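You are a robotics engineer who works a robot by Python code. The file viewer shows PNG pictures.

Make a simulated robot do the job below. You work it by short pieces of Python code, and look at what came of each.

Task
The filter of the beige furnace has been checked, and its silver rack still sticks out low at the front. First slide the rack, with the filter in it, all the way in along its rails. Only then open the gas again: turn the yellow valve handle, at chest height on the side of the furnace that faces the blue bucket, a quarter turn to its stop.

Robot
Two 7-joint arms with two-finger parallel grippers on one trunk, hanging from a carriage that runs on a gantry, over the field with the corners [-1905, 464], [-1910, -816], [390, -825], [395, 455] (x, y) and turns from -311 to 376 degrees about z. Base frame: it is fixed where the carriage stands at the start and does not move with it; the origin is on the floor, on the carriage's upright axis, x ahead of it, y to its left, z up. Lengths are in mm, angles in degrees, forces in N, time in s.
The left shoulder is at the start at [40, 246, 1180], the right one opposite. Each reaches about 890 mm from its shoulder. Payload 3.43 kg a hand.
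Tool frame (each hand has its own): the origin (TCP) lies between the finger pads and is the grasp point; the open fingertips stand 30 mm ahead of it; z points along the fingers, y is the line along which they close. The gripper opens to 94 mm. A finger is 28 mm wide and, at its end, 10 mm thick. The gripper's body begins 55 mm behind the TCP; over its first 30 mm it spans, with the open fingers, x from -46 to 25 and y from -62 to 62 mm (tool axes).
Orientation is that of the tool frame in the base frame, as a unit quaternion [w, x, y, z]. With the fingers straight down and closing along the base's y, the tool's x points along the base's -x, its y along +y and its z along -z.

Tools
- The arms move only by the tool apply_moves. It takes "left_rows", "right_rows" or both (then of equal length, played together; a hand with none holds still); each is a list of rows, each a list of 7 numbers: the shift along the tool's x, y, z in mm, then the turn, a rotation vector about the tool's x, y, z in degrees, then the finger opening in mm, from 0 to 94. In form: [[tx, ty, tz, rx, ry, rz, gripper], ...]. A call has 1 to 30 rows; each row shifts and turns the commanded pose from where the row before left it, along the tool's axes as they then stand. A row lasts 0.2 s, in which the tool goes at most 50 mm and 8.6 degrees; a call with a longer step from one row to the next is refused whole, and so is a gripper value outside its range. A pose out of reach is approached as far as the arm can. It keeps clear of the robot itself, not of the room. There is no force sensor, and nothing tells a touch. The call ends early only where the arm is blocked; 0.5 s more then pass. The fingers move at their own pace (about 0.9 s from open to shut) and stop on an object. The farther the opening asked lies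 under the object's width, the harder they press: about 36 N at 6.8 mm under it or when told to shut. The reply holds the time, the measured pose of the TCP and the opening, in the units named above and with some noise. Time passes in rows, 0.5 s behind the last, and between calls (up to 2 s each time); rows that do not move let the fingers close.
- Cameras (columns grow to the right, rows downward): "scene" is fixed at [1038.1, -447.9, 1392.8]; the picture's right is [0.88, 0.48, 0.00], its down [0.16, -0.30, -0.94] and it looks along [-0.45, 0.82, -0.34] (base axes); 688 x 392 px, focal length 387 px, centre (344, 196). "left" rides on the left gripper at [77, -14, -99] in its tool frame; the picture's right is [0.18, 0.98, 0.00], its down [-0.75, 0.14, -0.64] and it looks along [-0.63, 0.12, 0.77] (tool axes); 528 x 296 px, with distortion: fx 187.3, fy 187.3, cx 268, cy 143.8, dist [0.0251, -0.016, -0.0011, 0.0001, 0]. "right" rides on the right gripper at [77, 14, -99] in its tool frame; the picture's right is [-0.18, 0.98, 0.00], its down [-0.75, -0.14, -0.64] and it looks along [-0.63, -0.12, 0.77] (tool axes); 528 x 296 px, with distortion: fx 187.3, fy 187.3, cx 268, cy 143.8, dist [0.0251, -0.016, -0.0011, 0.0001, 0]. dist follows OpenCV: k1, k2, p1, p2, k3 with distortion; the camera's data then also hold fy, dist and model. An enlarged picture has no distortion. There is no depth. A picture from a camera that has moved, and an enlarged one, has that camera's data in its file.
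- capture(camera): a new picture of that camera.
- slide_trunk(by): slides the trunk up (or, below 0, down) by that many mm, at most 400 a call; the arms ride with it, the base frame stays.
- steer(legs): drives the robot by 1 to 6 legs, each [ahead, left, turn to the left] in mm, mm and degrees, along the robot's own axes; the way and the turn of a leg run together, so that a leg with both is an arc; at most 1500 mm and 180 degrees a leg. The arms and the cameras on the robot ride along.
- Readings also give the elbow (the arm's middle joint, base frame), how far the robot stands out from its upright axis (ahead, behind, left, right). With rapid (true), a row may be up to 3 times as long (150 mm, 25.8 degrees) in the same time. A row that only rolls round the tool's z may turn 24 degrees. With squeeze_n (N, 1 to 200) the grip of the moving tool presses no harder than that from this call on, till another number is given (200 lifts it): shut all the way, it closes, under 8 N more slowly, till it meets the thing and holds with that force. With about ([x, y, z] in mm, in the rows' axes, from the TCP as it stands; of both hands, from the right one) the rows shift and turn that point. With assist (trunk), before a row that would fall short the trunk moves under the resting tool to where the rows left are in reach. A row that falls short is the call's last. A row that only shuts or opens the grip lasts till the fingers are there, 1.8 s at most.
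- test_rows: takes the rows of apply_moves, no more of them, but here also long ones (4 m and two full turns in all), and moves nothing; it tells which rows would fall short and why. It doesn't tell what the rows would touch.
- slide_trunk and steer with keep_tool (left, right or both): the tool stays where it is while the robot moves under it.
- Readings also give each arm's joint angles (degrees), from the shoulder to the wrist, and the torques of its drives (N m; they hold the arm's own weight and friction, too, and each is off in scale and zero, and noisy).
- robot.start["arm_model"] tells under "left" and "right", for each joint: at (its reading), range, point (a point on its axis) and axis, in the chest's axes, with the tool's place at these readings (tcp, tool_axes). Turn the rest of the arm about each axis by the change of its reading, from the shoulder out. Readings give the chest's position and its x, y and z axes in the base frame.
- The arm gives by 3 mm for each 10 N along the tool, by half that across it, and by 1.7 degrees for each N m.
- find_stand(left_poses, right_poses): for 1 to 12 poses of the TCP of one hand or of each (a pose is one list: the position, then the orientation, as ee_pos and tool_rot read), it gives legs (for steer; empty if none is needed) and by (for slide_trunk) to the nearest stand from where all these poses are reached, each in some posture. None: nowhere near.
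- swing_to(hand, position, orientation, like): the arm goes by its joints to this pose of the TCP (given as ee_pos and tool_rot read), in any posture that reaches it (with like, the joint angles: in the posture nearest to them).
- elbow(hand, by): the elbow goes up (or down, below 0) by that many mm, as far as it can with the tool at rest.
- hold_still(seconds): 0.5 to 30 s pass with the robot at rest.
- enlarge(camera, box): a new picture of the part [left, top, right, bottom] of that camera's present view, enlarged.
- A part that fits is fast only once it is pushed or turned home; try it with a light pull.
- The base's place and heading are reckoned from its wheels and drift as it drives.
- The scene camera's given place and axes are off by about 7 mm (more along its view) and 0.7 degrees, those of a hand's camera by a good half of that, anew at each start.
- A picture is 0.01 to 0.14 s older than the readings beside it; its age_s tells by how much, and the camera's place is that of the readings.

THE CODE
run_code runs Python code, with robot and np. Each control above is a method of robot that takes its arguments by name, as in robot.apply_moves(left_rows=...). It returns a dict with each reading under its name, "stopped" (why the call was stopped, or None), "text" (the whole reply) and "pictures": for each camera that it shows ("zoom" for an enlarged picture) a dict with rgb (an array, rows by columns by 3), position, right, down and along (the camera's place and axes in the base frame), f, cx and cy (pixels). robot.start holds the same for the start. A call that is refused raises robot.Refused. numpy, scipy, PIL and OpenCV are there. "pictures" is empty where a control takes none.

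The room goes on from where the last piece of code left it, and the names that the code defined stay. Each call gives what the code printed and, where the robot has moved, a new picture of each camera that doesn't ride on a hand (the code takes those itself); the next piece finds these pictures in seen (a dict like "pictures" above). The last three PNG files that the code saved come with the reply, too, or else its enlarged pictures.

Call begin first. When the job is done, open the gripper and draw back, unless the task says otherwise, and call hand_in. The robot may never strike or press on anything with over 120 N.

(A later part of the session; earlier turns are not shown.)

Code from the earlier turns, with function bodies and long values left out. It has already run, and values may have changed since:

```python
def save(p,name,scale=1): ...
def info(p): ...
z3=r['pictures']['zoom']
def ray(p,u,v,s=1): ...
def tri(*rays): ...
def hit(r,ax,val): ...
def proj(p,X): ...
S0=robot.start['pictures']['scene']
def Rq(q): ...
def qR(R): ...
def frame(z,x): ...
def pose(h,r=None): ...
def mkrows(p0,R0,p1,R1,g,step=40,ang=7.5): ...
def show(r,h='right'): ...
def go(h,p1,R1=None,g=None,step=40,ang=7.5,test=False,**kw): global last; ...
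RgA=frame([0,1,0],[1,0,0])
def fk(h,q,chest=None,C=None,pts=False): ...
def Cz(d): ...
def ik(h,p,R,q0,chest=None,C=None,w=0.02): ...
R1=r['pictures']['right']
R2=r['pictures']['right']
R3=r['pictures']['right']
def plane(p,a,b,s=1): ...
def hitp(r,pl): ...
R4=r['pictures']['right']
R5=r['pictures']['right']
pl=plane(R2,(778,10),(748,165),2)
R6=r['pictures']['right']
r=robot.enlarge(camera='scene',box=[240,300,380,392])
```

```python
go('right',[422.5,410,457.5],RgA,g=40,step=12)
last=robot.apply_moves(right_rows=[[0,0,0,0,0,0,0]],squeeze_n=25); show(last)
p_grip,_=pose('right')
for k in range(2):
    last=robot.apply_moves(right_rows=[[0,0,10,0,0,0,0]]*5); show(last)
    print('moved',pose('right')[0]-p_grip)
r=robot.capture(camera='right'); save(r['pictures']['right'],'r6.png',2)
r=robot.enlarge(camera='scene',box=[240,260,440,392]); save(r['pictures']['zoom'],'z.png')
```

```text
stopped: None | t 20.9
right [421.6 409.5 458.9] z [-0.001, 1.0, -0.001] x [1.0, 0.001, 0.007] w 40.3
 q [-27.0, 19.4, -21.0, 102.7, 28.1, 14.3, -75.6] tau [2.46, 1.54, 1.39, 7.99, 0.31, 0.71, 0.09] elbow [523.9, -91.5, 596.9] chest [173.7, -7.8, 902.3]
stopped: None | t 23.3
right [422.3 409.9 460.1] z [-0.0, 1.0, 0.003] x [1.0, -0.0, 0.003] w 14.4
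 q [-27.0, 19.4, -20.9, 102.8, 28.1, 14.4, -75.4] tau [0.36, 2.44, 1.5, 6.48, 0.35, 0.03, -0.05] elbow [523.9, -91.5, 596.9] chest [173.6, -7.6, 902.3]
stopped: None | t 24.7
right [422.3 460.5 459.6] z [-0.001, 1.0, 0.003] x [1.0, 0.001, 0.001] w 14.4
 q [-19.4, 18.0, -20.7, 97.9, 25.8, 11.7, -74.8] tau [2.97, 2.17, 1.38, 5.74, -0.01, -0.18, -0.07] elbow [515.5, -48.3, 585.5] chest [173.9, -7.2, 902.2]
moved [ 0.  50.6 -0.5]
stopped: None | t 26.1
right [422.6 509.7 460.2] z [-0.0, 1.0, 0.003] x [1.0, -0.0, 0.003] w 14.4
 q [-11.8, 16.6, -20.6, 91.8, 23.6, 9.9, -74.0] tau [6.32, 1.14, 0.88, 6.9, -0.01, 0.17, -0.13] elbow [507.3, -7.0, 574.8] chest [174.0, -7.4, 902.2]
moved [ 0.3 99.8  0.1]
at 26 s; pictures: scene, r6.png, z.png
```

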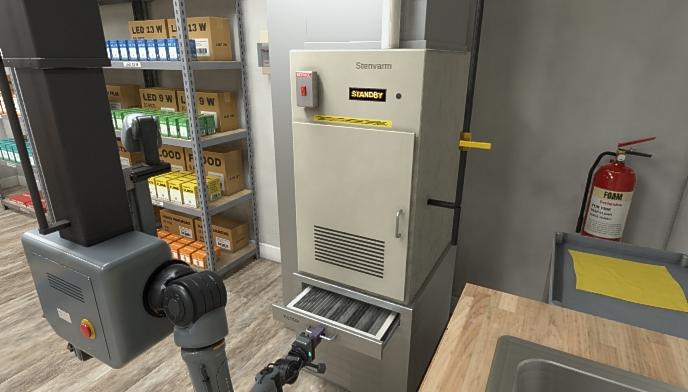

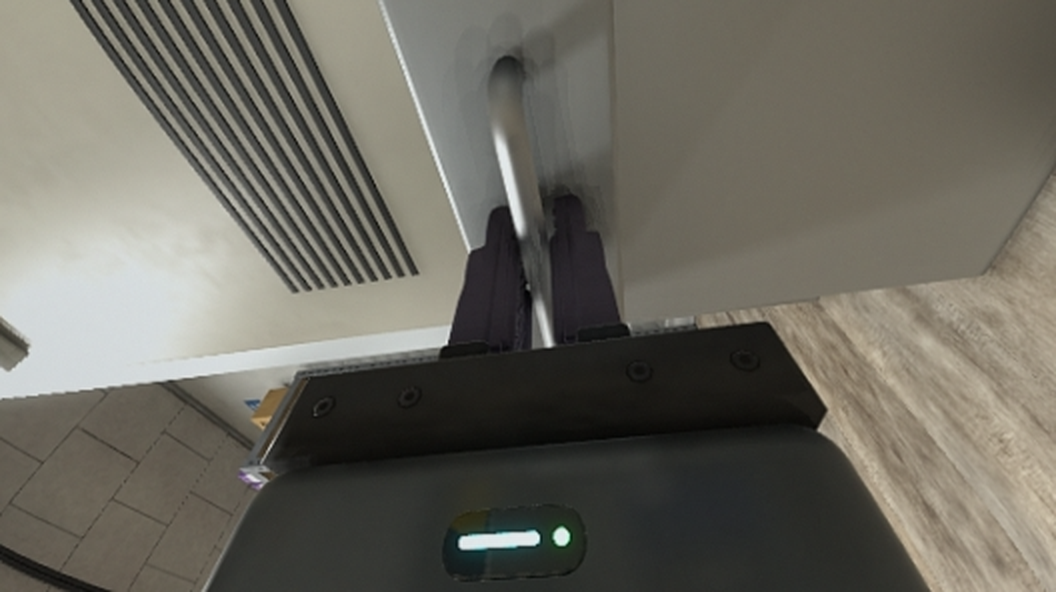

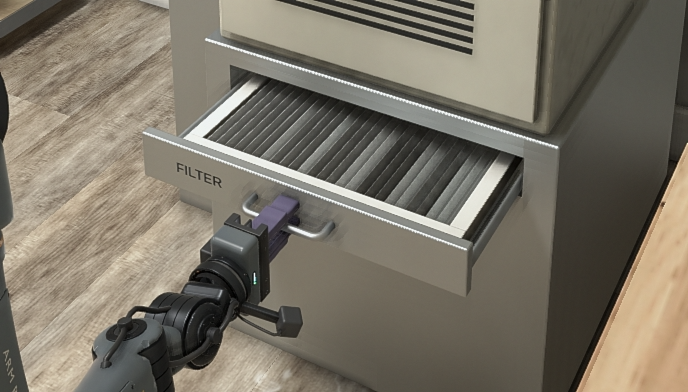

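```python
cmd=100
for k in range(3):
    last=robot.apply_moves(right_rows=[[0,0,10,0,0,0,0]]*5); cmd+=50; show(last)
    d=pose('right')[0]-p_grip
    print('cmd',cmd,'moved',d)
    if cmd-d[1]>8 or last['stopped']: break
r=robot.capture(camera='right'); save(r['pictures']['right'],'r6.png',2)
r=robot.enlarge(camera='scene',box=[280,265,420,365]); save(r['pictures']['zoom'],'z.png')
```

```text
stopped: None | t 27.5
right [423.2 560.3 459.8] z [-0.001, 1.0, 0.003] x [1.0, 0.001, 0.001] w 14.4
 q [-3.9, 14.9, -20.6, 84.4, 21.5, 9.2, -73.2] tau [8.78, 1.2, 1.77, 6.63, 0.19, 0.12, -0.07] elbow [498.0, 38.5, 570.2] chest [173.9, -7.4, 902.2]
cmd 150 moved [  0.9 150.4  -0.3]
stopped: None | t 29.0
right [422.8 609.6 460.1] z [-0.003, 1.0, 0.003] x [1.0, 0.003, 0.003] w 14.4
 q [4.2, 12.9, -20.6, 75.6, 19.6, 9.9, -72.4] tau [9.87, 0.83, 1.56, 5.85, 0.04, -0.05, -0.05] elbow [485.5, 86.2, 572.7] chest [174.0, -7.3, 902.2]
cmd 200 moved [  0.5 199.7   0. ]
stopped: None | t 30.3
right [423.8 661.2 460.6] z [-0.001, 1.0, 0.003] x [1.0, 0.001, 0.001] w 14.4
 q [13.2, 10.5, -20.6, 64.3, 17.7, 11.8, -71.4] tau [14.2, 0.44, 1.61, 6.87, 0.23, 0.27, -0.07] elbow [472.1, 134.9, 582.6] chest [173.9, -7.2, 902.2]
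cmd 250 moved [  1.5 251.3   0.5]
at 30 s; pictures: scene, r6.png, z.png
```

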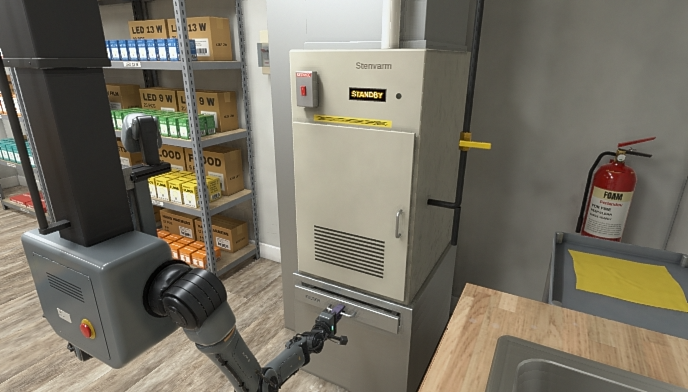

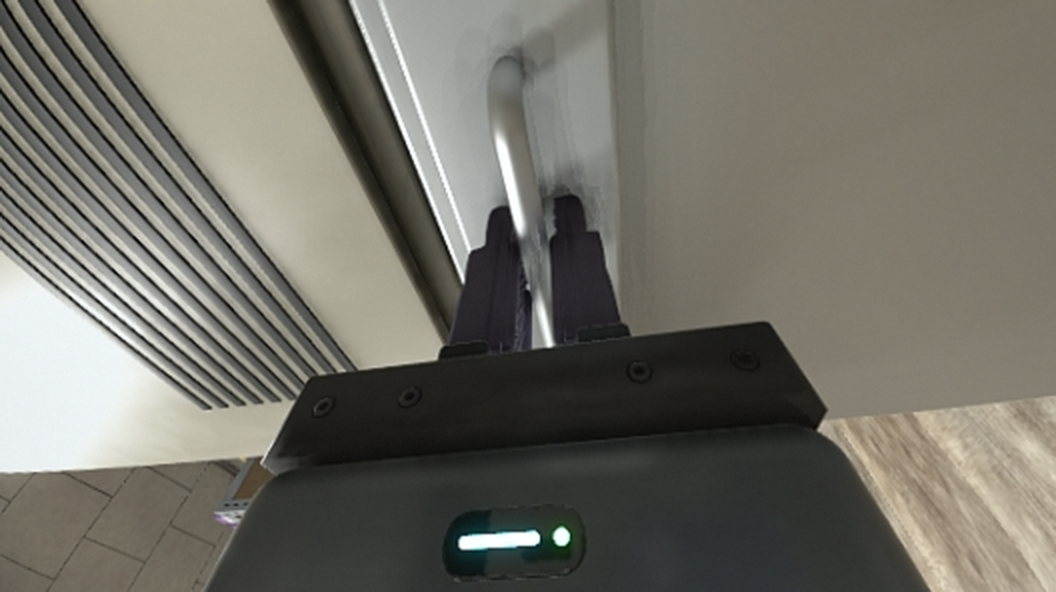

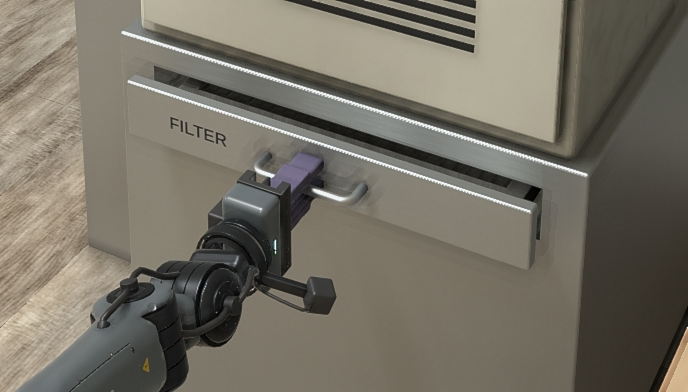

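```python
for k in range(12):
    s=10 if k<2 else 4
    last=robot.apply_moves(right_rows=[[0,0,s/2,0,0,0,0]]*2); cmd+=s
    d=pose('right')[0]-p_grip
    print('cmd',cmd,'moved',d,last['right_joint torques'],last['stopped'],last['right_width'])
    if cmd-d[1]>5 or last['stopped'] or last['right_joint torques'][0]>24: break
r=robot.capture(camera='right'); save(r['pictures']['right'],'r6.png',2)
r=robot.enlarge(camera='scene',box=[280,265,420,365]); save(r['pictures']['zoom'],'z.png')
```

```text
cmd 260 moved [ -0.1 260.7  -0.6] [13.45, 0.83, 1.82, 5.59, 0.34, -0.18, -0.07] None 14.4
cmd 270 moved [  1.4 271.1   0.1] [15.32, 0.56, 1.87, 6.64, 0.38, 0.08, -0.09] None 14.4
cmd 274 moved [  0.9 274.2   0. ] [15.41, 1.28, 1.78, 6.38, 0.23, -0.05, -0.06] None 14.4
cmd 278 moved [ -0.3 276.5   0.1] [14.22, 1.04, 1.64, 5.75, 0.12, -0.49, -0.07] None 14.4
cmd 282 moved [ -0.3 276.5   0.1] [16.56, 0.11, 1.42, 4.82, -0.21, -0.91, -0.12] None 14.4
at 34 s; pictures: scene, r6.png, z.png
```

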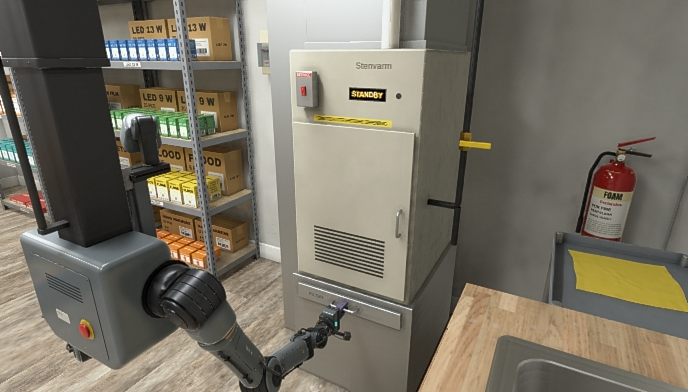

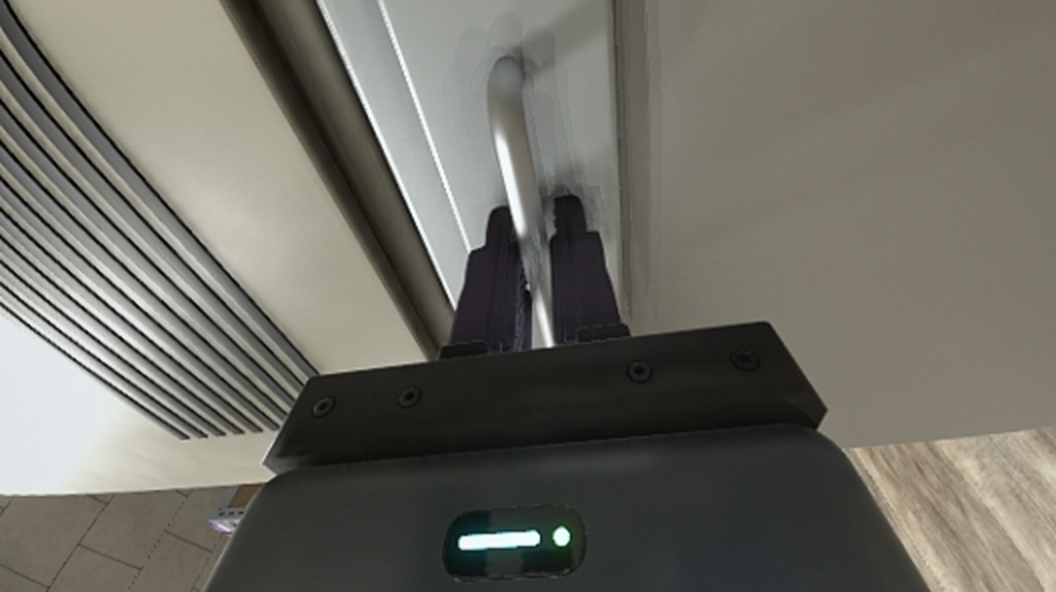

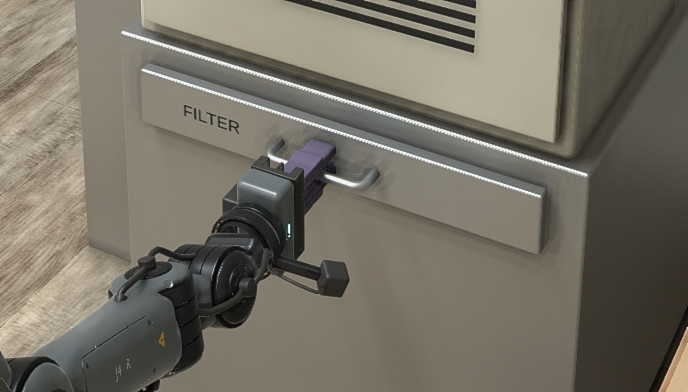

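```python
for k in range(2):
    last=robot.apply_moves(right_rows=[[0,0,1.5,0,0,0,0]]*2); cmd+=3
    d=pose('right')[0]-p_grip
    print('cmd',cmd,'moved',d,last['right_joint torques'],last['stopped'],last['right_width'])
r=robot.enlarge(camera='scene',box=[370,298,420,338]); zA=r['pictures']['zoom']; save(zA,'z.png')
r=robot.enlarge(camera='scene',box=[285,268,335,308]); zB=r['pictures']['zoom']; save(zB,'zb.png')
```

```text
cmd 285 moved [ -0.3 276.5   0.1] [14.58, 0.45, 1.55, 3.62, -0.45, -1.78, -0.1] None 14.4
cmd 288 moved [ -0.4 276.6   0.1] [15.58, -0.2, 1.25, 3.11, -0.81, -2.12, -0.14] None 14.4
at 35 s; pictures: scene, z.png, zb.png
```

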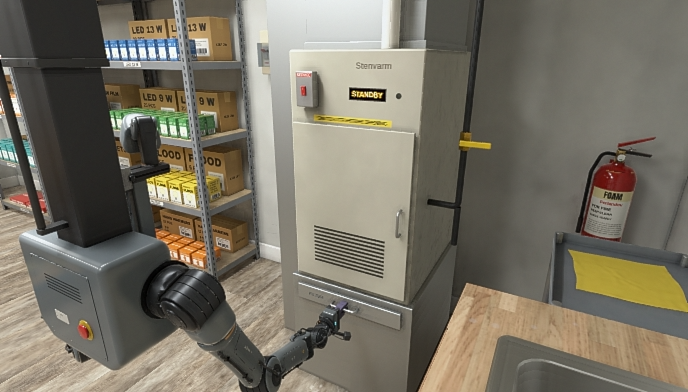

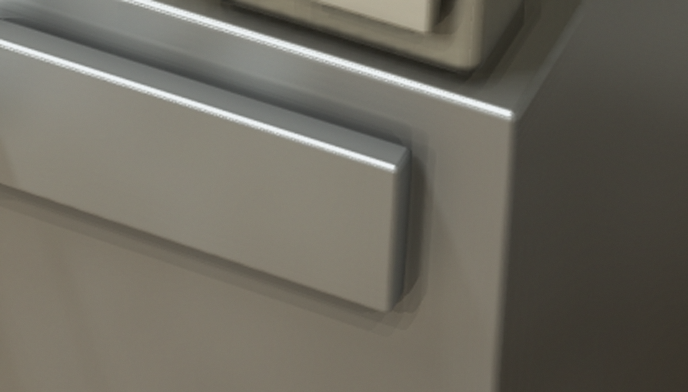

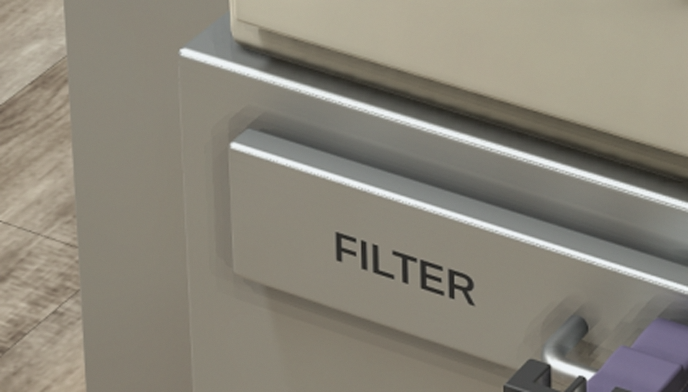

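```python
last=robot.apply_moves(right_rows=[[0,0,-4,0,0,0,0]]*2); show(last)
last=robot.apply_moves(right_rows=[[0,0,0,0,0,0,50]]); show(last)
last=robot.apply_moves(right_rows=[[0,0,-10,0,0,0,50]]*3+[[0,0,-25,0,0,0,94]]*2); show(last)
r=robot.capture(camera='right'); R7=r['pictures']['right']; save(R7,'r7.png',2)
go('right',[440,600,560],RgA,g=94,step=25)
r=robot.capture(camera='right'); R8=r['pictures']['right']; save(R8,'r8.png',2)
r=robot.enlarge(camera='scene',box=[370,298,420,338]); zC=r['pictures']['zoom']; save(zC,'z.png')
```

```text
stopped: None | t 35.9
right [421.9 686.5 460.2] z [0.001, 1.0, 0.004] x [1.0, -0.001, 0.004] w 14.4
 q [18.6, 8.9, -20.5, 56.9, 17.1, 13.6, -71.0] tau [15.25, 0.32, 0.92, 5.06, -0.49, -0.45, -0.08] elbow [460.5, 164.6, 592.0] chest [175.0, -8.3, 902.8]
stopped: None | t 36.9
right [420.4 687.1 454.9] z [0.004, 1.0, 0.003] x [1.0, -0.004, 0.001] w 50.3
 q [18.9, 8.5, -20.5, 55.6, 17.2, 14.3, -71.0] tau [20.46, 0.45, 2.28, 9.34, 0.81, 1.14, 0.08] elbow [462.3, 171.2, 590.7] chest [174.6, -9.4, 900.9]
stopped: None | t 38.7
right [419.1 609.8 457.7] z [0.001, 1.0, -0.001] x [1.0, -0.001, 0.001] w 93.9
 q [4.5, 12.9, -21.3, 75.3, 20.3, 9.4, -72.0] tau [12.7, 1.02, 2.45, 8.52, 0.64, 0.94, 0.1] elbow [484.2, 85.2, 574.6] chest [174.2, -7.8, 901.9]
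stopped: None | t 40.1
right [443.7 599.8 559.9] z [0.003, 1.0, -0.004] x [1.0, -0.003, 0.003] w 93.9
 q [-0.2, 19.4, -17.3, 97.0, 17.3, -6.6, -72.8] tau [11.18, 3.14, 3.77, 8.8, 0.54, 0.97, 0.12] elbow [524.9, 61.9, 581.3] chest [174.5, -7.8, 901.4]
at 40 s; pictures: scene, r7.png, r8.png, z.png
```

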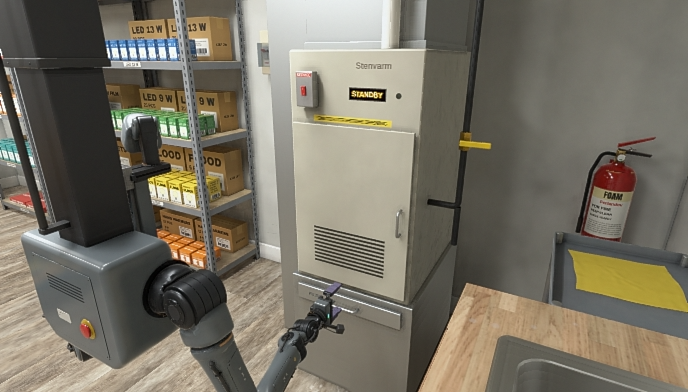

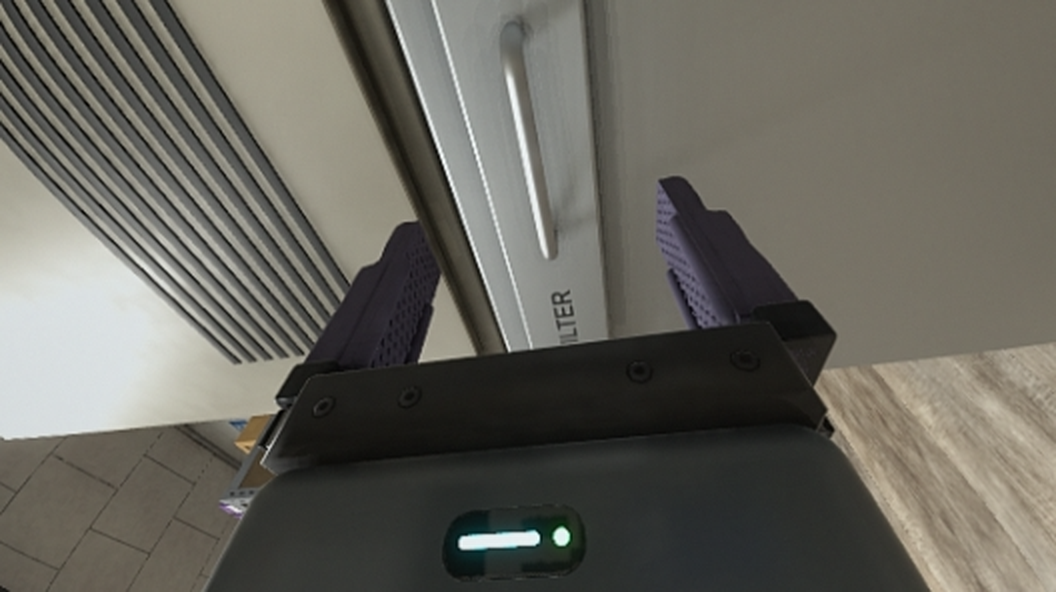

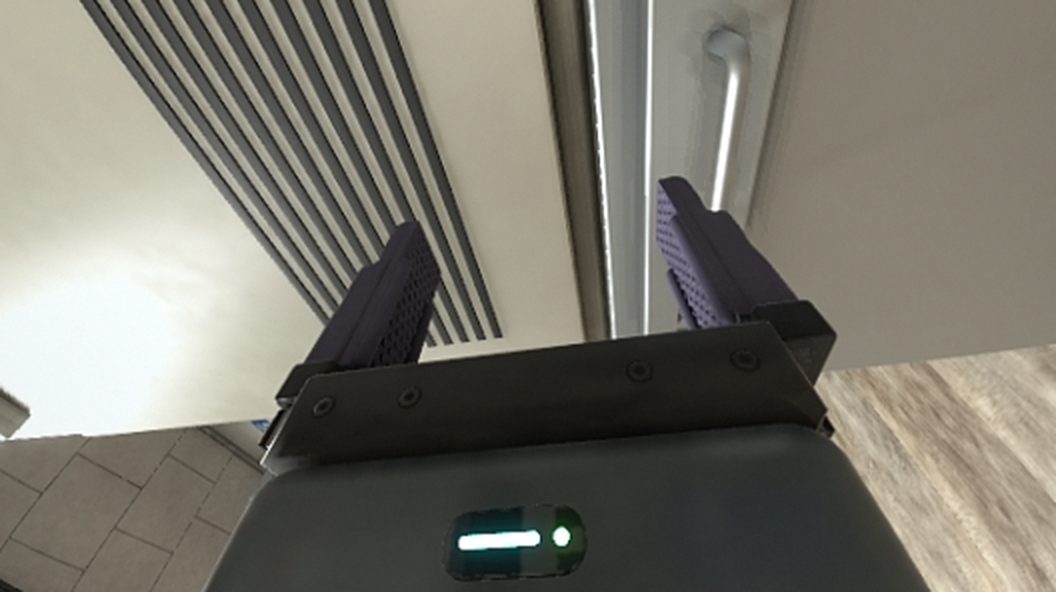

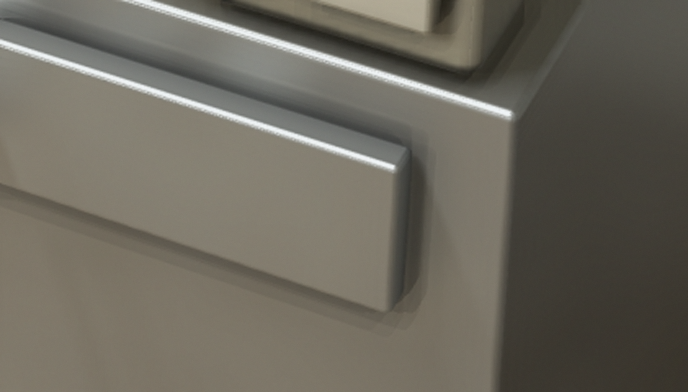

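```python
pl=plane(R8,(650,5),(646,330),2)
print('plate edge',[hitp(ray(R7,*uv,2),pl) for uv in ((433,5),(526,345))])
pl=plane(R8,(590,5),(612,335),2)
print('base edge',[hitp(ray(R7,*uv,2),pl) for uv in ((388,5),(504,345))])
a=hit(ray(zA,395,168),2,490); b=hit(ray(zA,410,146),2,490); print('plate thickness',a,b,b-a)
go('right',[440,420,620],RgA,g=94,step=35)
last=robot.slide_trunk(by=400); show(last)
```

```text
plate edge [array([495.3, 731.6, 491.7]), array([262.9, 723.1, 494.4])]
base edge [array([499.1, 750.8, 518.5]), array([239.8, 747.5, 520.8])]
plate thickness [646.6 702.2 490. ] [646.8 717.5 490. ] [ 0.2 15.3  0. ]
stopped: None | t 41.7
right [439.4 418.  618.3] z [0.0, 1.0, 0.003] x [1.0, 0.0, -0.003] w 93.9
 q [-31.7, 26.9, -14.6, 131.1, 26.5, -8.4, -78.6] tau [2.03, 3.24, 2.62, 8.96, 0.48, 0.98, 0.06] elbow [563.5, -103.4, 623.6] chest [174.2, -8.3, 901.4]
stopped: None | t 47.0
right [ 439.6  419.3 1015.8] z [0.0, 1.0, 0.003] x [1.0, 0.0, -0.003] w 93.9
 q [-31.7, 26.5, -14.3, 130.8, 26.0, -8.2, -78.6] tau [2.06, 3.61, 2.82, 9.51, 0.43, 0.82, 0.06] elbow [564.5, -102.9, 1023.0] chest [174.1, -7.8, 1301.2]
at 47 s; pictures: scene
```

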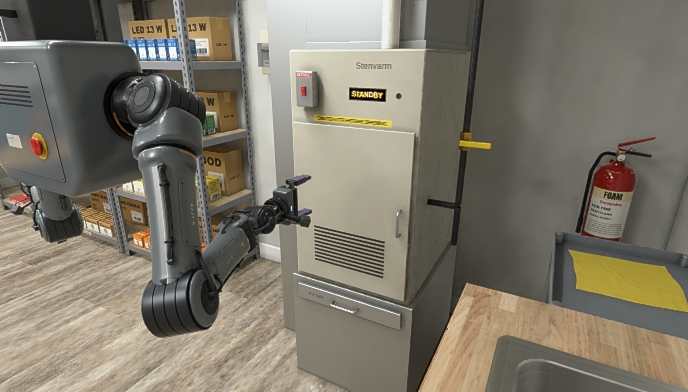

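```python
last=robot.slide_trunk(by=110); show(last)
last=robot.steer(legs=[[100,-205,0]]); show(last); print(last['robot x, y, heading'],last['left_ee_pos'])
go('right',[790,540,1125],RgA,g=94,step=35)
r=robot.capture(camera='right'); V1=r['pictures']['right']; save(V1,'v1.png',2)
```

```text
stopped: None | t 49.0
right [ 439.8  419.5 1127.6] z [0.0, 1.0, 0.003] x [1.0, 0.0, -0.003] w 93.9
 q [-31.7, 26.5, -14.3, 130.9, 26.1, -8.3, -78.6] tau [1.63, 3.9, 2.92, 9.37, 0.38, 0.8, 0.06] elbow [564.1, -104.7, 1134.0] chest [174.4, -6.3, 1410.9]
stopped: None | t 51.0
right [ 648.4  517.8 1127. ] z [0.0, 1.0, 0.003] x [1.0, 0.0, -0.003] w 93.9
 q [-31.6, 26.6, -14.3, 131.0, 26.1, -8.4, -78.6] tau [1.87, 3.2, 2.66, 9.28, 0.38, 0.88, 0.1] elbow [772.6, -6.6, 1134.0] chest [382.0, 89.4, 1410.9]
[382.7, 89.6, 89.7] [-244.1, 259.0, 925.1]
stopped: None | t 52.5
right [ 791.2  538.9 1126.2] z [0.001, 1.0, 0.001] x [1.0, -0.001, -0.001] w 93.9
 q [-36.8, 41.1, 5.5, 121.7, 18.3, -2.8, -53.1] tau [2.28, 7.35, 6.23, 7.69, 1.33, 0.63, 0.03] elbow [852.4, -0.5, 1189.2] chest [382.2, 89.6, 1410.9]
at 53 s; pictures: scene, v1.png
```

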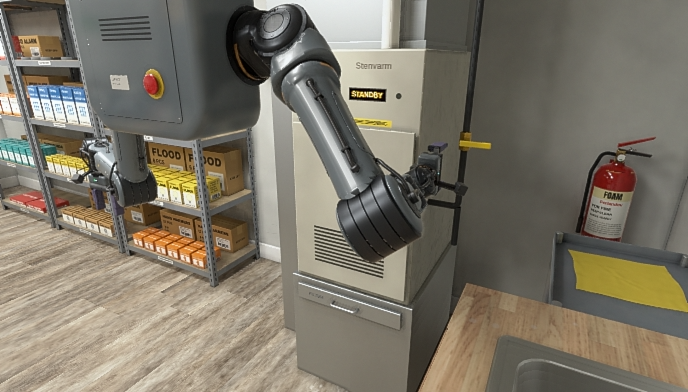

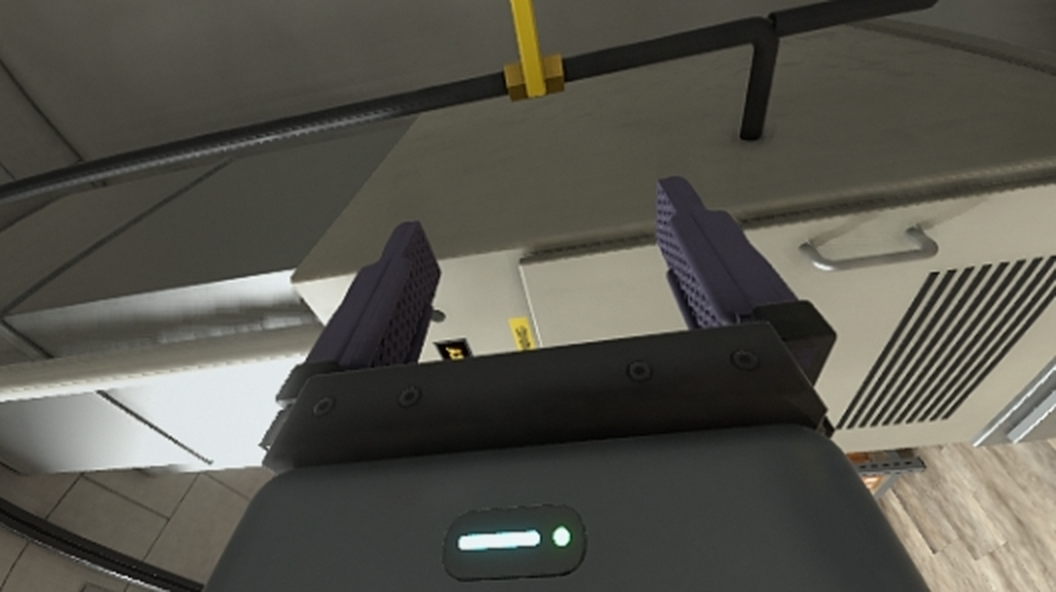

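```python
def zoomat(cam,p,X,half=40):
    u,v=proj(p,X); hw=half*528/296
    box=[max(0,u-hw),max(0,v-half),min(528,u+hw),min(296,v+half)]
    return robot.enlarge(camera=cam,box=[int(round(b)) for b in box])['pictures']['zoom']
print(tri(ray(V1,537,92,2),ray(z3,226,183)))
go('right',[880,660,1230],RgA,g=94,step=35)
V2=robot.capture(camera='right')['pictures']['right']; Z2=zoomat('right',V2,[815,850,1122],55); save(Z2,'v2.png',1.5)
go('right',[880,660,1030],RgA,g=94,step=35)
V3=robot.capture(camera='right')['pictures']['right']; Z3=zoomat('right',V3,[815,850,1122],55); save(Z3,'v3.png',1.5)
r=robot.enlarge(camera='scene',box=[305,85,405,140]); save(r['pictures']['zoom'],'z.png')
print(info(Z2),info(Z3))
```

```text
(array([ 778.7,  820.3, 1126.5]), array([4.6, 4.6]))
stopped: None | t 54.3
right [ 879.7  660.1 1230.2] z [0.001, 1.0, -0.004] x [1.0, -0.001, 0.001] w 93.9
 q [-15.0, 55.7, 10.3, 108.5, 1.8, -10.1, -34.1] tau [8.79, 12.69, 9.48, 5.65, 1.83, 0.39, 0.04] elbow [911.2, 109.1, 1222.4] chest [382.2, 89.5, 1410.9]
stopped: None | t 56.0
right [ 879.8  660.7 1030.3] z [-0.001, 1.0, 0.008] x [1.0, 0.001, -0.001] w 93.9
 q [-6.2, 40.2, -7.0, 81.6, 11.3, 13.5, -47.9] tau [9.94, 11.8, 6.92, 6.95, 1.3, 0.61, 0.13] elbow [842.5, 129.8, 1148.6] chest [382.4, 89.6, 1411.0]
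{'position': array([ 957.7,  560.7, 1216.4]), 'right': array([-0.2, -0. , -1. ]), 'down': array([-0.8, -0.6,  0.1]), 'along': array([-0.6,  0.8,  0.1]), 'f': 508.2, 'cx': 65.1, 'cy': 303.2, 'age_s': 0.111, 'rgb': (296, 528, 3)} {'position': array([ 956.7,  561.5, 1012.9]), 'right': array([-0.2,  0. , -1. ]), 'down': array([-0.8, -0.6,  0.1]), 'along': array([-0.6,  0.8,  0.1]), 'f': 507.3, 'cx': 387.0, 'cy': 249.4, 'age_s': 0.13, 'rgb': (296, 528, 3)}
at 56 s; pictures: scene, v2.png, v3.png, z.png
```

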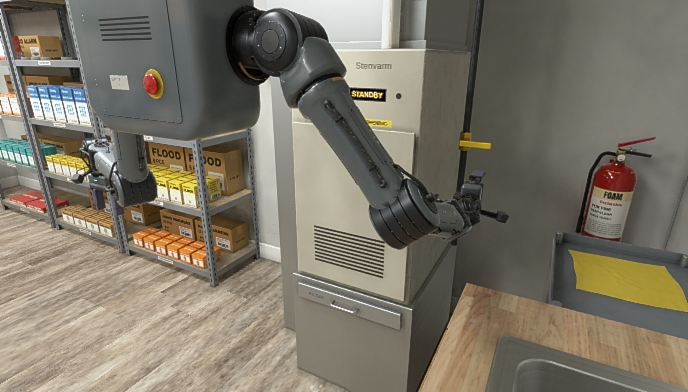

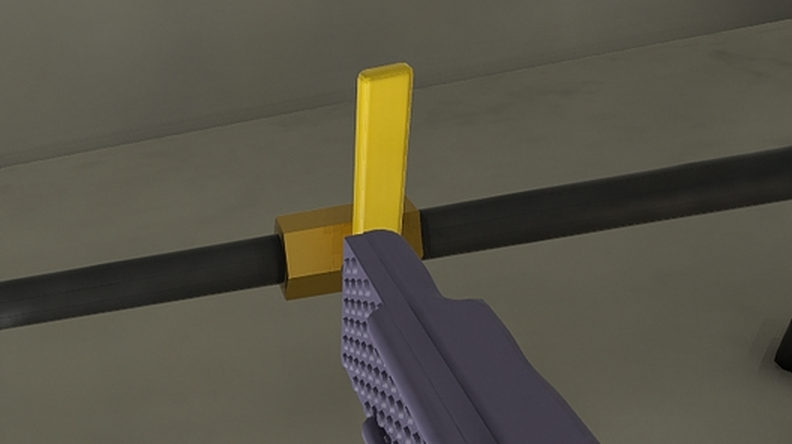

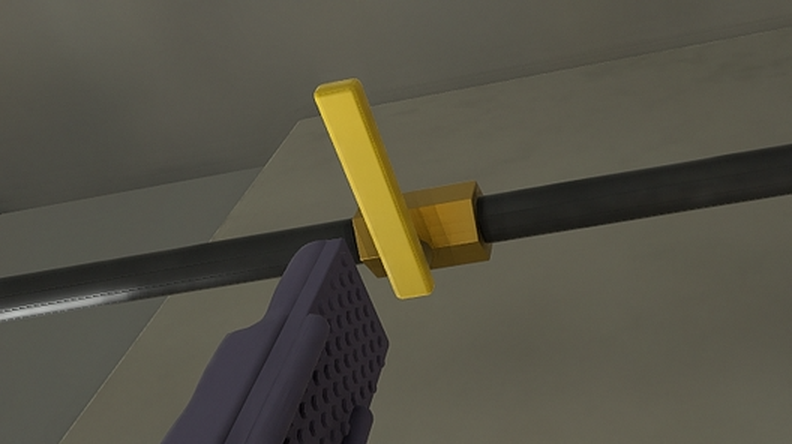

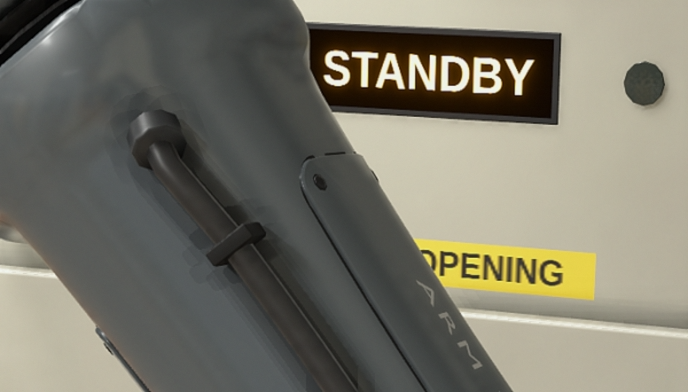

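```python
print('tip',tri(ray(Z2,388,72,1.5),ray(Z3,336,88,1.5)))
print('hex top front',tri(ray(Z2,288,279,1.5),ray(Z3,360,259,1.5)))
go('right',[800,720,1122],RgA,g=94,step=35)
V4=robot.capture(camera='right')['pictures']['right']; save(V4,'v4.png',2); Z4=zoomat('right',V4,[815,850,1122],60); save(Z4,'v4z.png',1.5)
```

```text
tip (array([ 871. ,  855.4, 1126.9]), array([0.8, 0.8]))
hex top front (array([ 781.2,  883.6, 1159. ]), array([1.3, 1.3]))
stopped: None | t 57.2
right [ 798.1  717.7 1119.3] z [0.001, 1.0, -0.003] x [1.0, -0.001, 0.001] w 93.9
 q [2.4, 38.6, -10.8, 94.0, 9.0, -5.8, -52.1] tau [12.56, 9.79, 7.08, 7.29, 1.24, 0.79, 0.14] elbow [836.0, 168.2, 1145.0] chest [382.4, 89.4, 1410.9]
at 57 s; pictures: scene, v4.png, v4z.png
```

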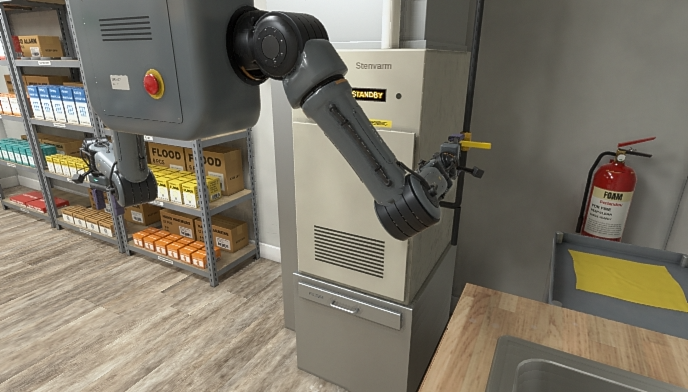

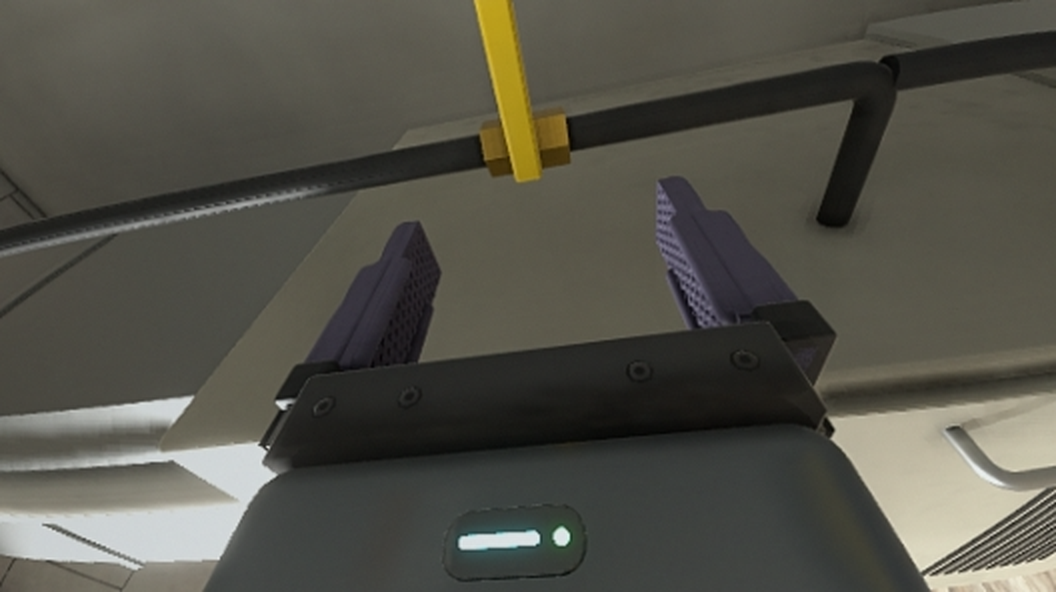

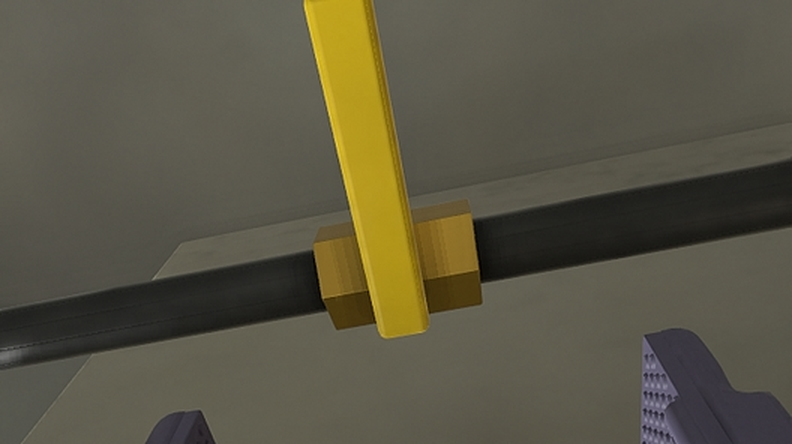

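```python
print('hex top front',tri(ray(Z2,288,279,1.5),ray(Z3,360,259,1.5),ray(Z4,324,297,1.5)))
print('hex bottom front',tri(ray(Z3,479,241,1.5),ray(Z4,479,272,1.5)))
print('hex top v2',tri(ray(Z2,283,232,1.5),ray(Z4,314,244,1.5)))
print('hex bot v2',tri(ray(Z3,472,199,1.5),ray(Z4,471,213,1.5)))
print('hex top v-1',tri(ray(Z2,286,299,1.5),ray(Z4,336,330,1.5)))
print('root end',tri(ray(Z3,413,298,1.5),ray(Z4,403,336,1.5)))
pl=plane(Z2,(388,75),(381,225),1.5)
for uv in ((336,90),(375,190),(413,295)): print('face',hitp(ray(Z3,*uv,1.5),pl))
for uv in ((318,50),(379,50),(370,300),(423,300)): print('edge',hit(ray(Z4,*uv,1.5),1,858))
print('pipe in',tri(ray(V1,750,134,2),ray(V4,833,218,2)))
```

```text
hex top front (array([ 781.7,  883.5, 1158.3]), array([1.9, 0.9, 1.5]))
hex bottom front (array([ 781.9,  882.5, 1097.9]), array([0.4, 0.4]))
hex top v2 (array([ 798.3,  895.5, 1158.1]), array([0.7, 0.7]))
hex bot v2 (array([ 800. ,  891.6, 1097.6]), array([0.1, 0.1]))
hex top v-1 (array([ 764.4,  893.4, 1158.2]), array([0.6, 0.6]))
root end (array([ 776.4,  850.3, 1127.3]), array([0.1, 0.1]))
face [ 871.3  855.  1127. ]
face [ 829.1  854.4 1126.9]
face [ 777.2  851.6 1127.3]
edge [ 860.1  858.  1134.9]
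edge [ 857.   858.  1118.1]
edge [ 787.8  858.  1136.6]
edge [ 784.5  858.  1118.6]
pipe in (array([678.1, 893.3, 893.6]), array([1.5, 1.5]))
at 57 s; pictures: none, as the robot has not moved
```

```python
go('right',[810,600,1122],RgA,g=94,step=35)
last=robot.steer(legs=[[120,0,0]]); show(last)
a=np.radians(60); Rside=frame([0,np.cos(a),-np.sin(a)],[1,0,0])
t=go('right',[810,800,900],Rside,g=94,step=30,test=True)
```

```text
stopped: None | t 59.0
right [ 806.6  603.4 1120.1] z [-0.001, 1.0, -0.003] x [1.0, 0.001, 0.004] w 93.9
 q [-23.0, 44.4, -0.5, 111.8, 16.1, -4.5, -49.7] tau [6.67, 9.18, 7.09, 7.06, 1.43, 0.73, 0.07] elbow [866.9, 60.2, 1176.0] chest [382.3, 89.6, 1410.9]
stopped: None | t 60.7
right [ 807.3  723.3 1121.8] z [-0.001, 1.0, -0.003] x [1.0, 0.001, 0.004] w 93.9
 q [-23.0, 44.4, -0.5, 111.8, 16.1, -4.5, -49.7] tau [5.95, 9.63, 7.25, 7.1, 1.4, 0.69, 0.08] elbow [863.0, 183.0, 1174.9] chest [381.9, 209.0, 1410.8]
8 every row is in reach
at 61 s; pictures: scene
```

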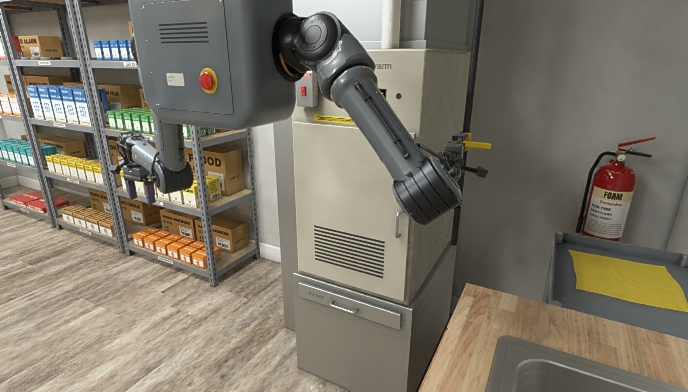

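```python
print('cart corner',[hit(ray(S0,1112,465,2),2,z) for z in (800,900,1000)])
go('right',[810,735,1000],frame([0,np.cos(a/2),-np.sin(a/2)],[1,0,0]),g=0,step=30)
go('right',[810,798,930],Rside,g=0,step=25)
G1=robot.capture(camera='right')['pictures']['right']; save(G1,'g1.png',2); print(G1['position'])
ZG=zoomat('right',G1,[648,740,470],24); save(ZG,'g1z.png',2)
```

```text
cart corner [array([1100.7, 1016.1,  800. ]), array([1090.2,  769.1,  900. ]), array([1079.6,  522.2, 1000. ])]
stopped: None | t 62.2
right [810.9 734.1 999.5] z [0.004, 0.866, -0.5] x [1.0, -0.004, 0.002] w 47.7
 q [-13.5, 48.8, -7.2, 102.9, -5.9, -23.6, -38.8] tau [8.61, 10.11, 7.45, 6.54, 1.33, 0.42, 0.09] elbow [879.9, 227.6, 1184.0] chest [383.0, 210.3, 1410.6]
stopped: None | t 64.3
right [808.1 798.1 931. ] z [-0.009, 0.499, -0.867] x [1.0, 0.006, -0.007] w 0.0
 q [21.0, 40.1, -17.5, 73.3, -46.3, -38.3, -28.9] tau [16.24, 9.95, 6.95, 6.42, 0.75, 0.12, 0.12] elbow [841.5, 373.6, 1176.4] chest [383.0, 210.4, 1410.5]
[ 886.3  737.7 1007.5]
at 64 s; pictures: scene, g1.png, g1z.png
```

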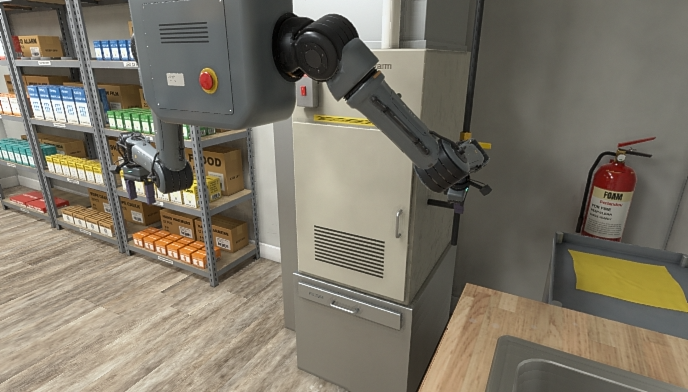

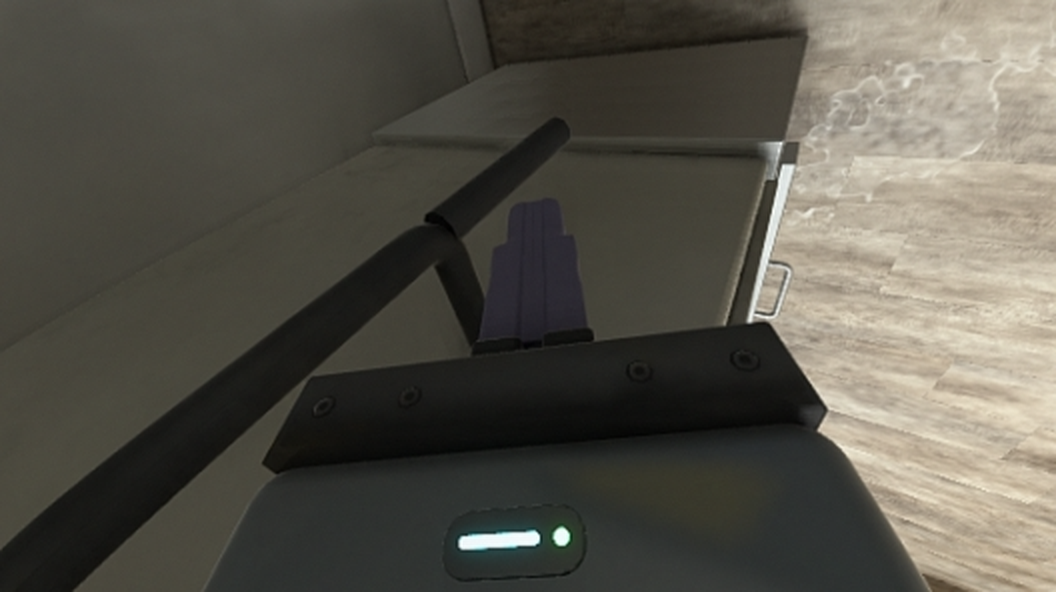

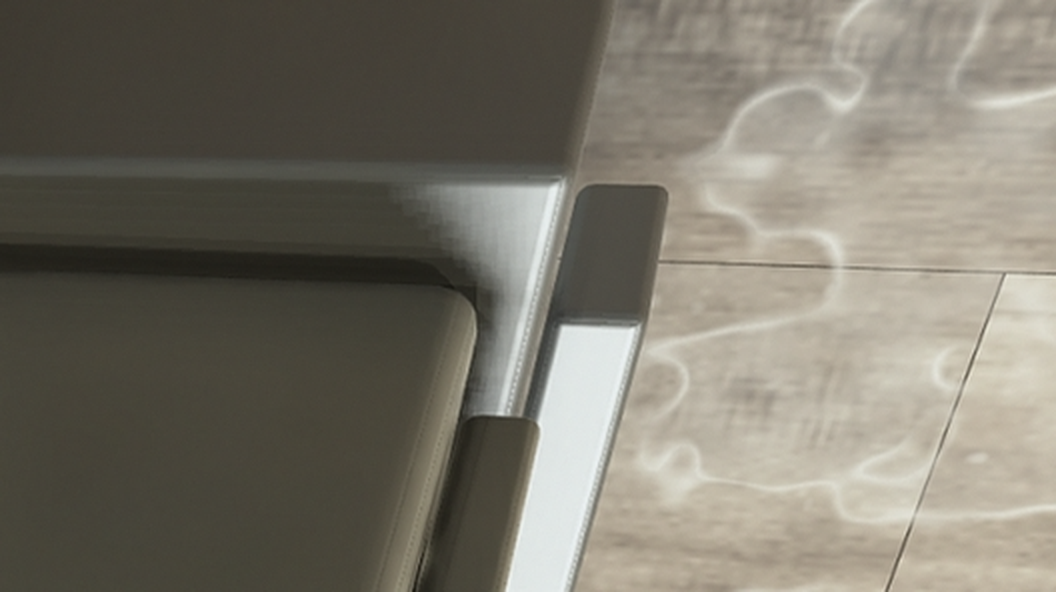

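```python
go('right',[820,735,1000],frame([0,np.cos(a/2),-np.sin(a/2)],[1,0,0]),g=0,step=30)
go('right',[842,740,1070],RgA,g=94,step=25)
V5=robot.capture(camera='right')['pictures']['right']; Z5=zoomat('right',V5,[815,860,1128],60); save(Z5,'v5z.png',1.5)
go('right',[842,740,1180],RgA,g=94,step=25)
V6=robot.capture(camera='right')['pictures']['right']; Z6=zoomat('right',V6,[815,860,1128],60); save(Z6,'v6z.png',1.5)
for Z in (Z5,Z6): print([proj(Z,X)*1.5 for X in ([781.7,883.5,1158.3],[781.9,882.5,1097.9],[871,855,1127],[776.4,850.3,1127.3])])
```

```text
stopped: None | t 65.9
right [ 820.4  737.2 1000.5] z [0.007, 0.867, -0.498] x [1.0, -0.006, 0.003] w 0.0
 q [-13.1, 50.4, -7.9, 101.8, -5.5, -22.4, -37.3] tau [8.97, 10.8, 7.64, 5.96, 1.46, 0.46, 0.04] elbow [887.4, 228.4, 1189.8] chest [383.0, 210.5, 1410.5]
stopped: None | t 67.2
right [ 841.7  739.5 1069.5] z [-0.007, 1.0, 0.001] x [1.0, 0.007, 0.004] w 93.7
 q [-17.5, 44.0, -4.5, 98.6, 16.1, 4.8, -47.3] tau [8.0, 10.39, 7.29, 6.76, 1.55, 0.72, 0.05] elbow [862.6, 204.4, 1167.7] chest [383.1, 210.4, 1410.5]
stopped: None | t 68.6
right [ 839.8  738.4 1181.3] z [0.003, 1.0, -0.004] x [1.0, -0.003, -0.003] w 93.7
 q [-24.0, 52.0, 6.7, 114.3, 12.2, -9.4, -40.5] tau [6.65, 11.15, 8.45, 6.11, 1.59, 0.66, 0.1] elbow [898.3, 192.3, 1208.3] chest [382.9, 210.3, 1410.5]
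[array([358.8, 276.7]), array([503. , 254.3]), array([332.8,  57.3]), array([424.8, 324.6])]
[array([310. , 290.9]), array([469.3, 264.2]), array([395.1,  33. ]), array([408. , 334.7])]
at 69 s; pictures: scene, v5z.png, v6z.png
```

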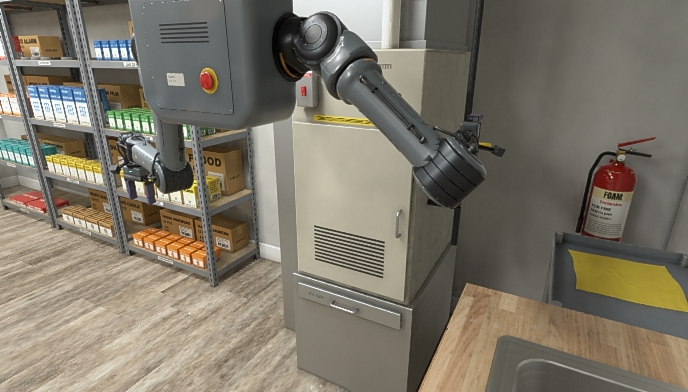

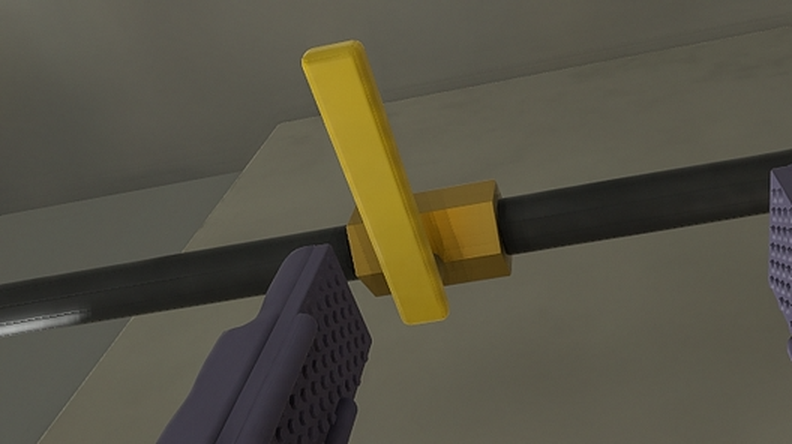

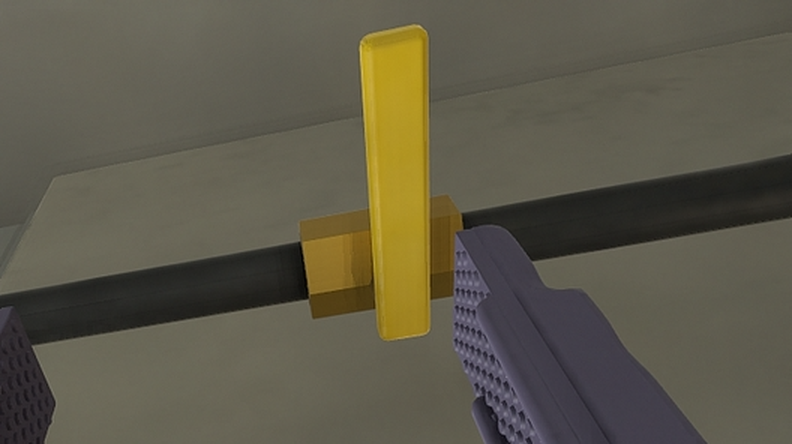

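```python
print('tip',tri(ray(Z5,330,52,1.5),ray(Z6,397,36,1.5)))
print('root',tri(ray(Z5,423,321,1.5),ray(Z6,406,337,1.5)))
print('hex top',tri(ray(Z5,357,277,1.5),ray(Z6,309,294,1.5)))
go('right',[842,790,1127.5],RgA,g=60,step=25)
go('right',[842,847,1127.5],RgA,g=60,step=12)
for s in (-1,1):
    t=robot.test_rows(right_rows=[[0,0,0,0,0,s*5,60]]*19,about=[-60,0,0]); print(s,t['text'])
V7=robot.capture(camera='right')['pictures']['right']; save(V7,'v7.png',2)
r=robot.enlarge(camera='scene',box=[430,105,530,175]); save(r['pictures']['zoom'],'z.png')
```

```text
tip (array([ 871.7,  853.6, 1126.8]), array([1.2, 1.2]))
root (array([ 776.2,  851.2, 1128. ]), array([1.1, 1.1]))
hex top (array([ 781.4,  882.8, 1158.9]), array([0.6, 0.6]))
stopped: None | t 70.2
right [ 842.9  793.  1126.3] z [0.003, 1.0, 0.001] x [1.0, -0.003, -0.006] w 60.4
 q [-8.3, 46.4, -5.3, 99.1, 11.3, -3.0, -44.8] tau [9.81, 11.51, 8.22, 6.65, 1.56, 0.71, 0.04] elbow [872.0, 245.9, 1174.3] chest [383.0, 210.4, 1410.5]
stopped: None | t 71.7
right [ 840.9  845.9 1127.1] z [-0.006, 1.0, -0.0] x [1.0, 0.006, 0.003] w 60.4
 q [4.0, 43.6, -10.4, 89.8, 7.3, -2.3, -46.5] tau [12.5, 10.77, 8.24, 7.09, 1.54, 0.55, 0.13] elbow [856.1, 294.6, 1164.6] chest [383.0, 210.4, 1410.5]
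-1 every row is in reach
1 every row is in reach
at 72 s; pictures: scene, v7.png, z.png
```

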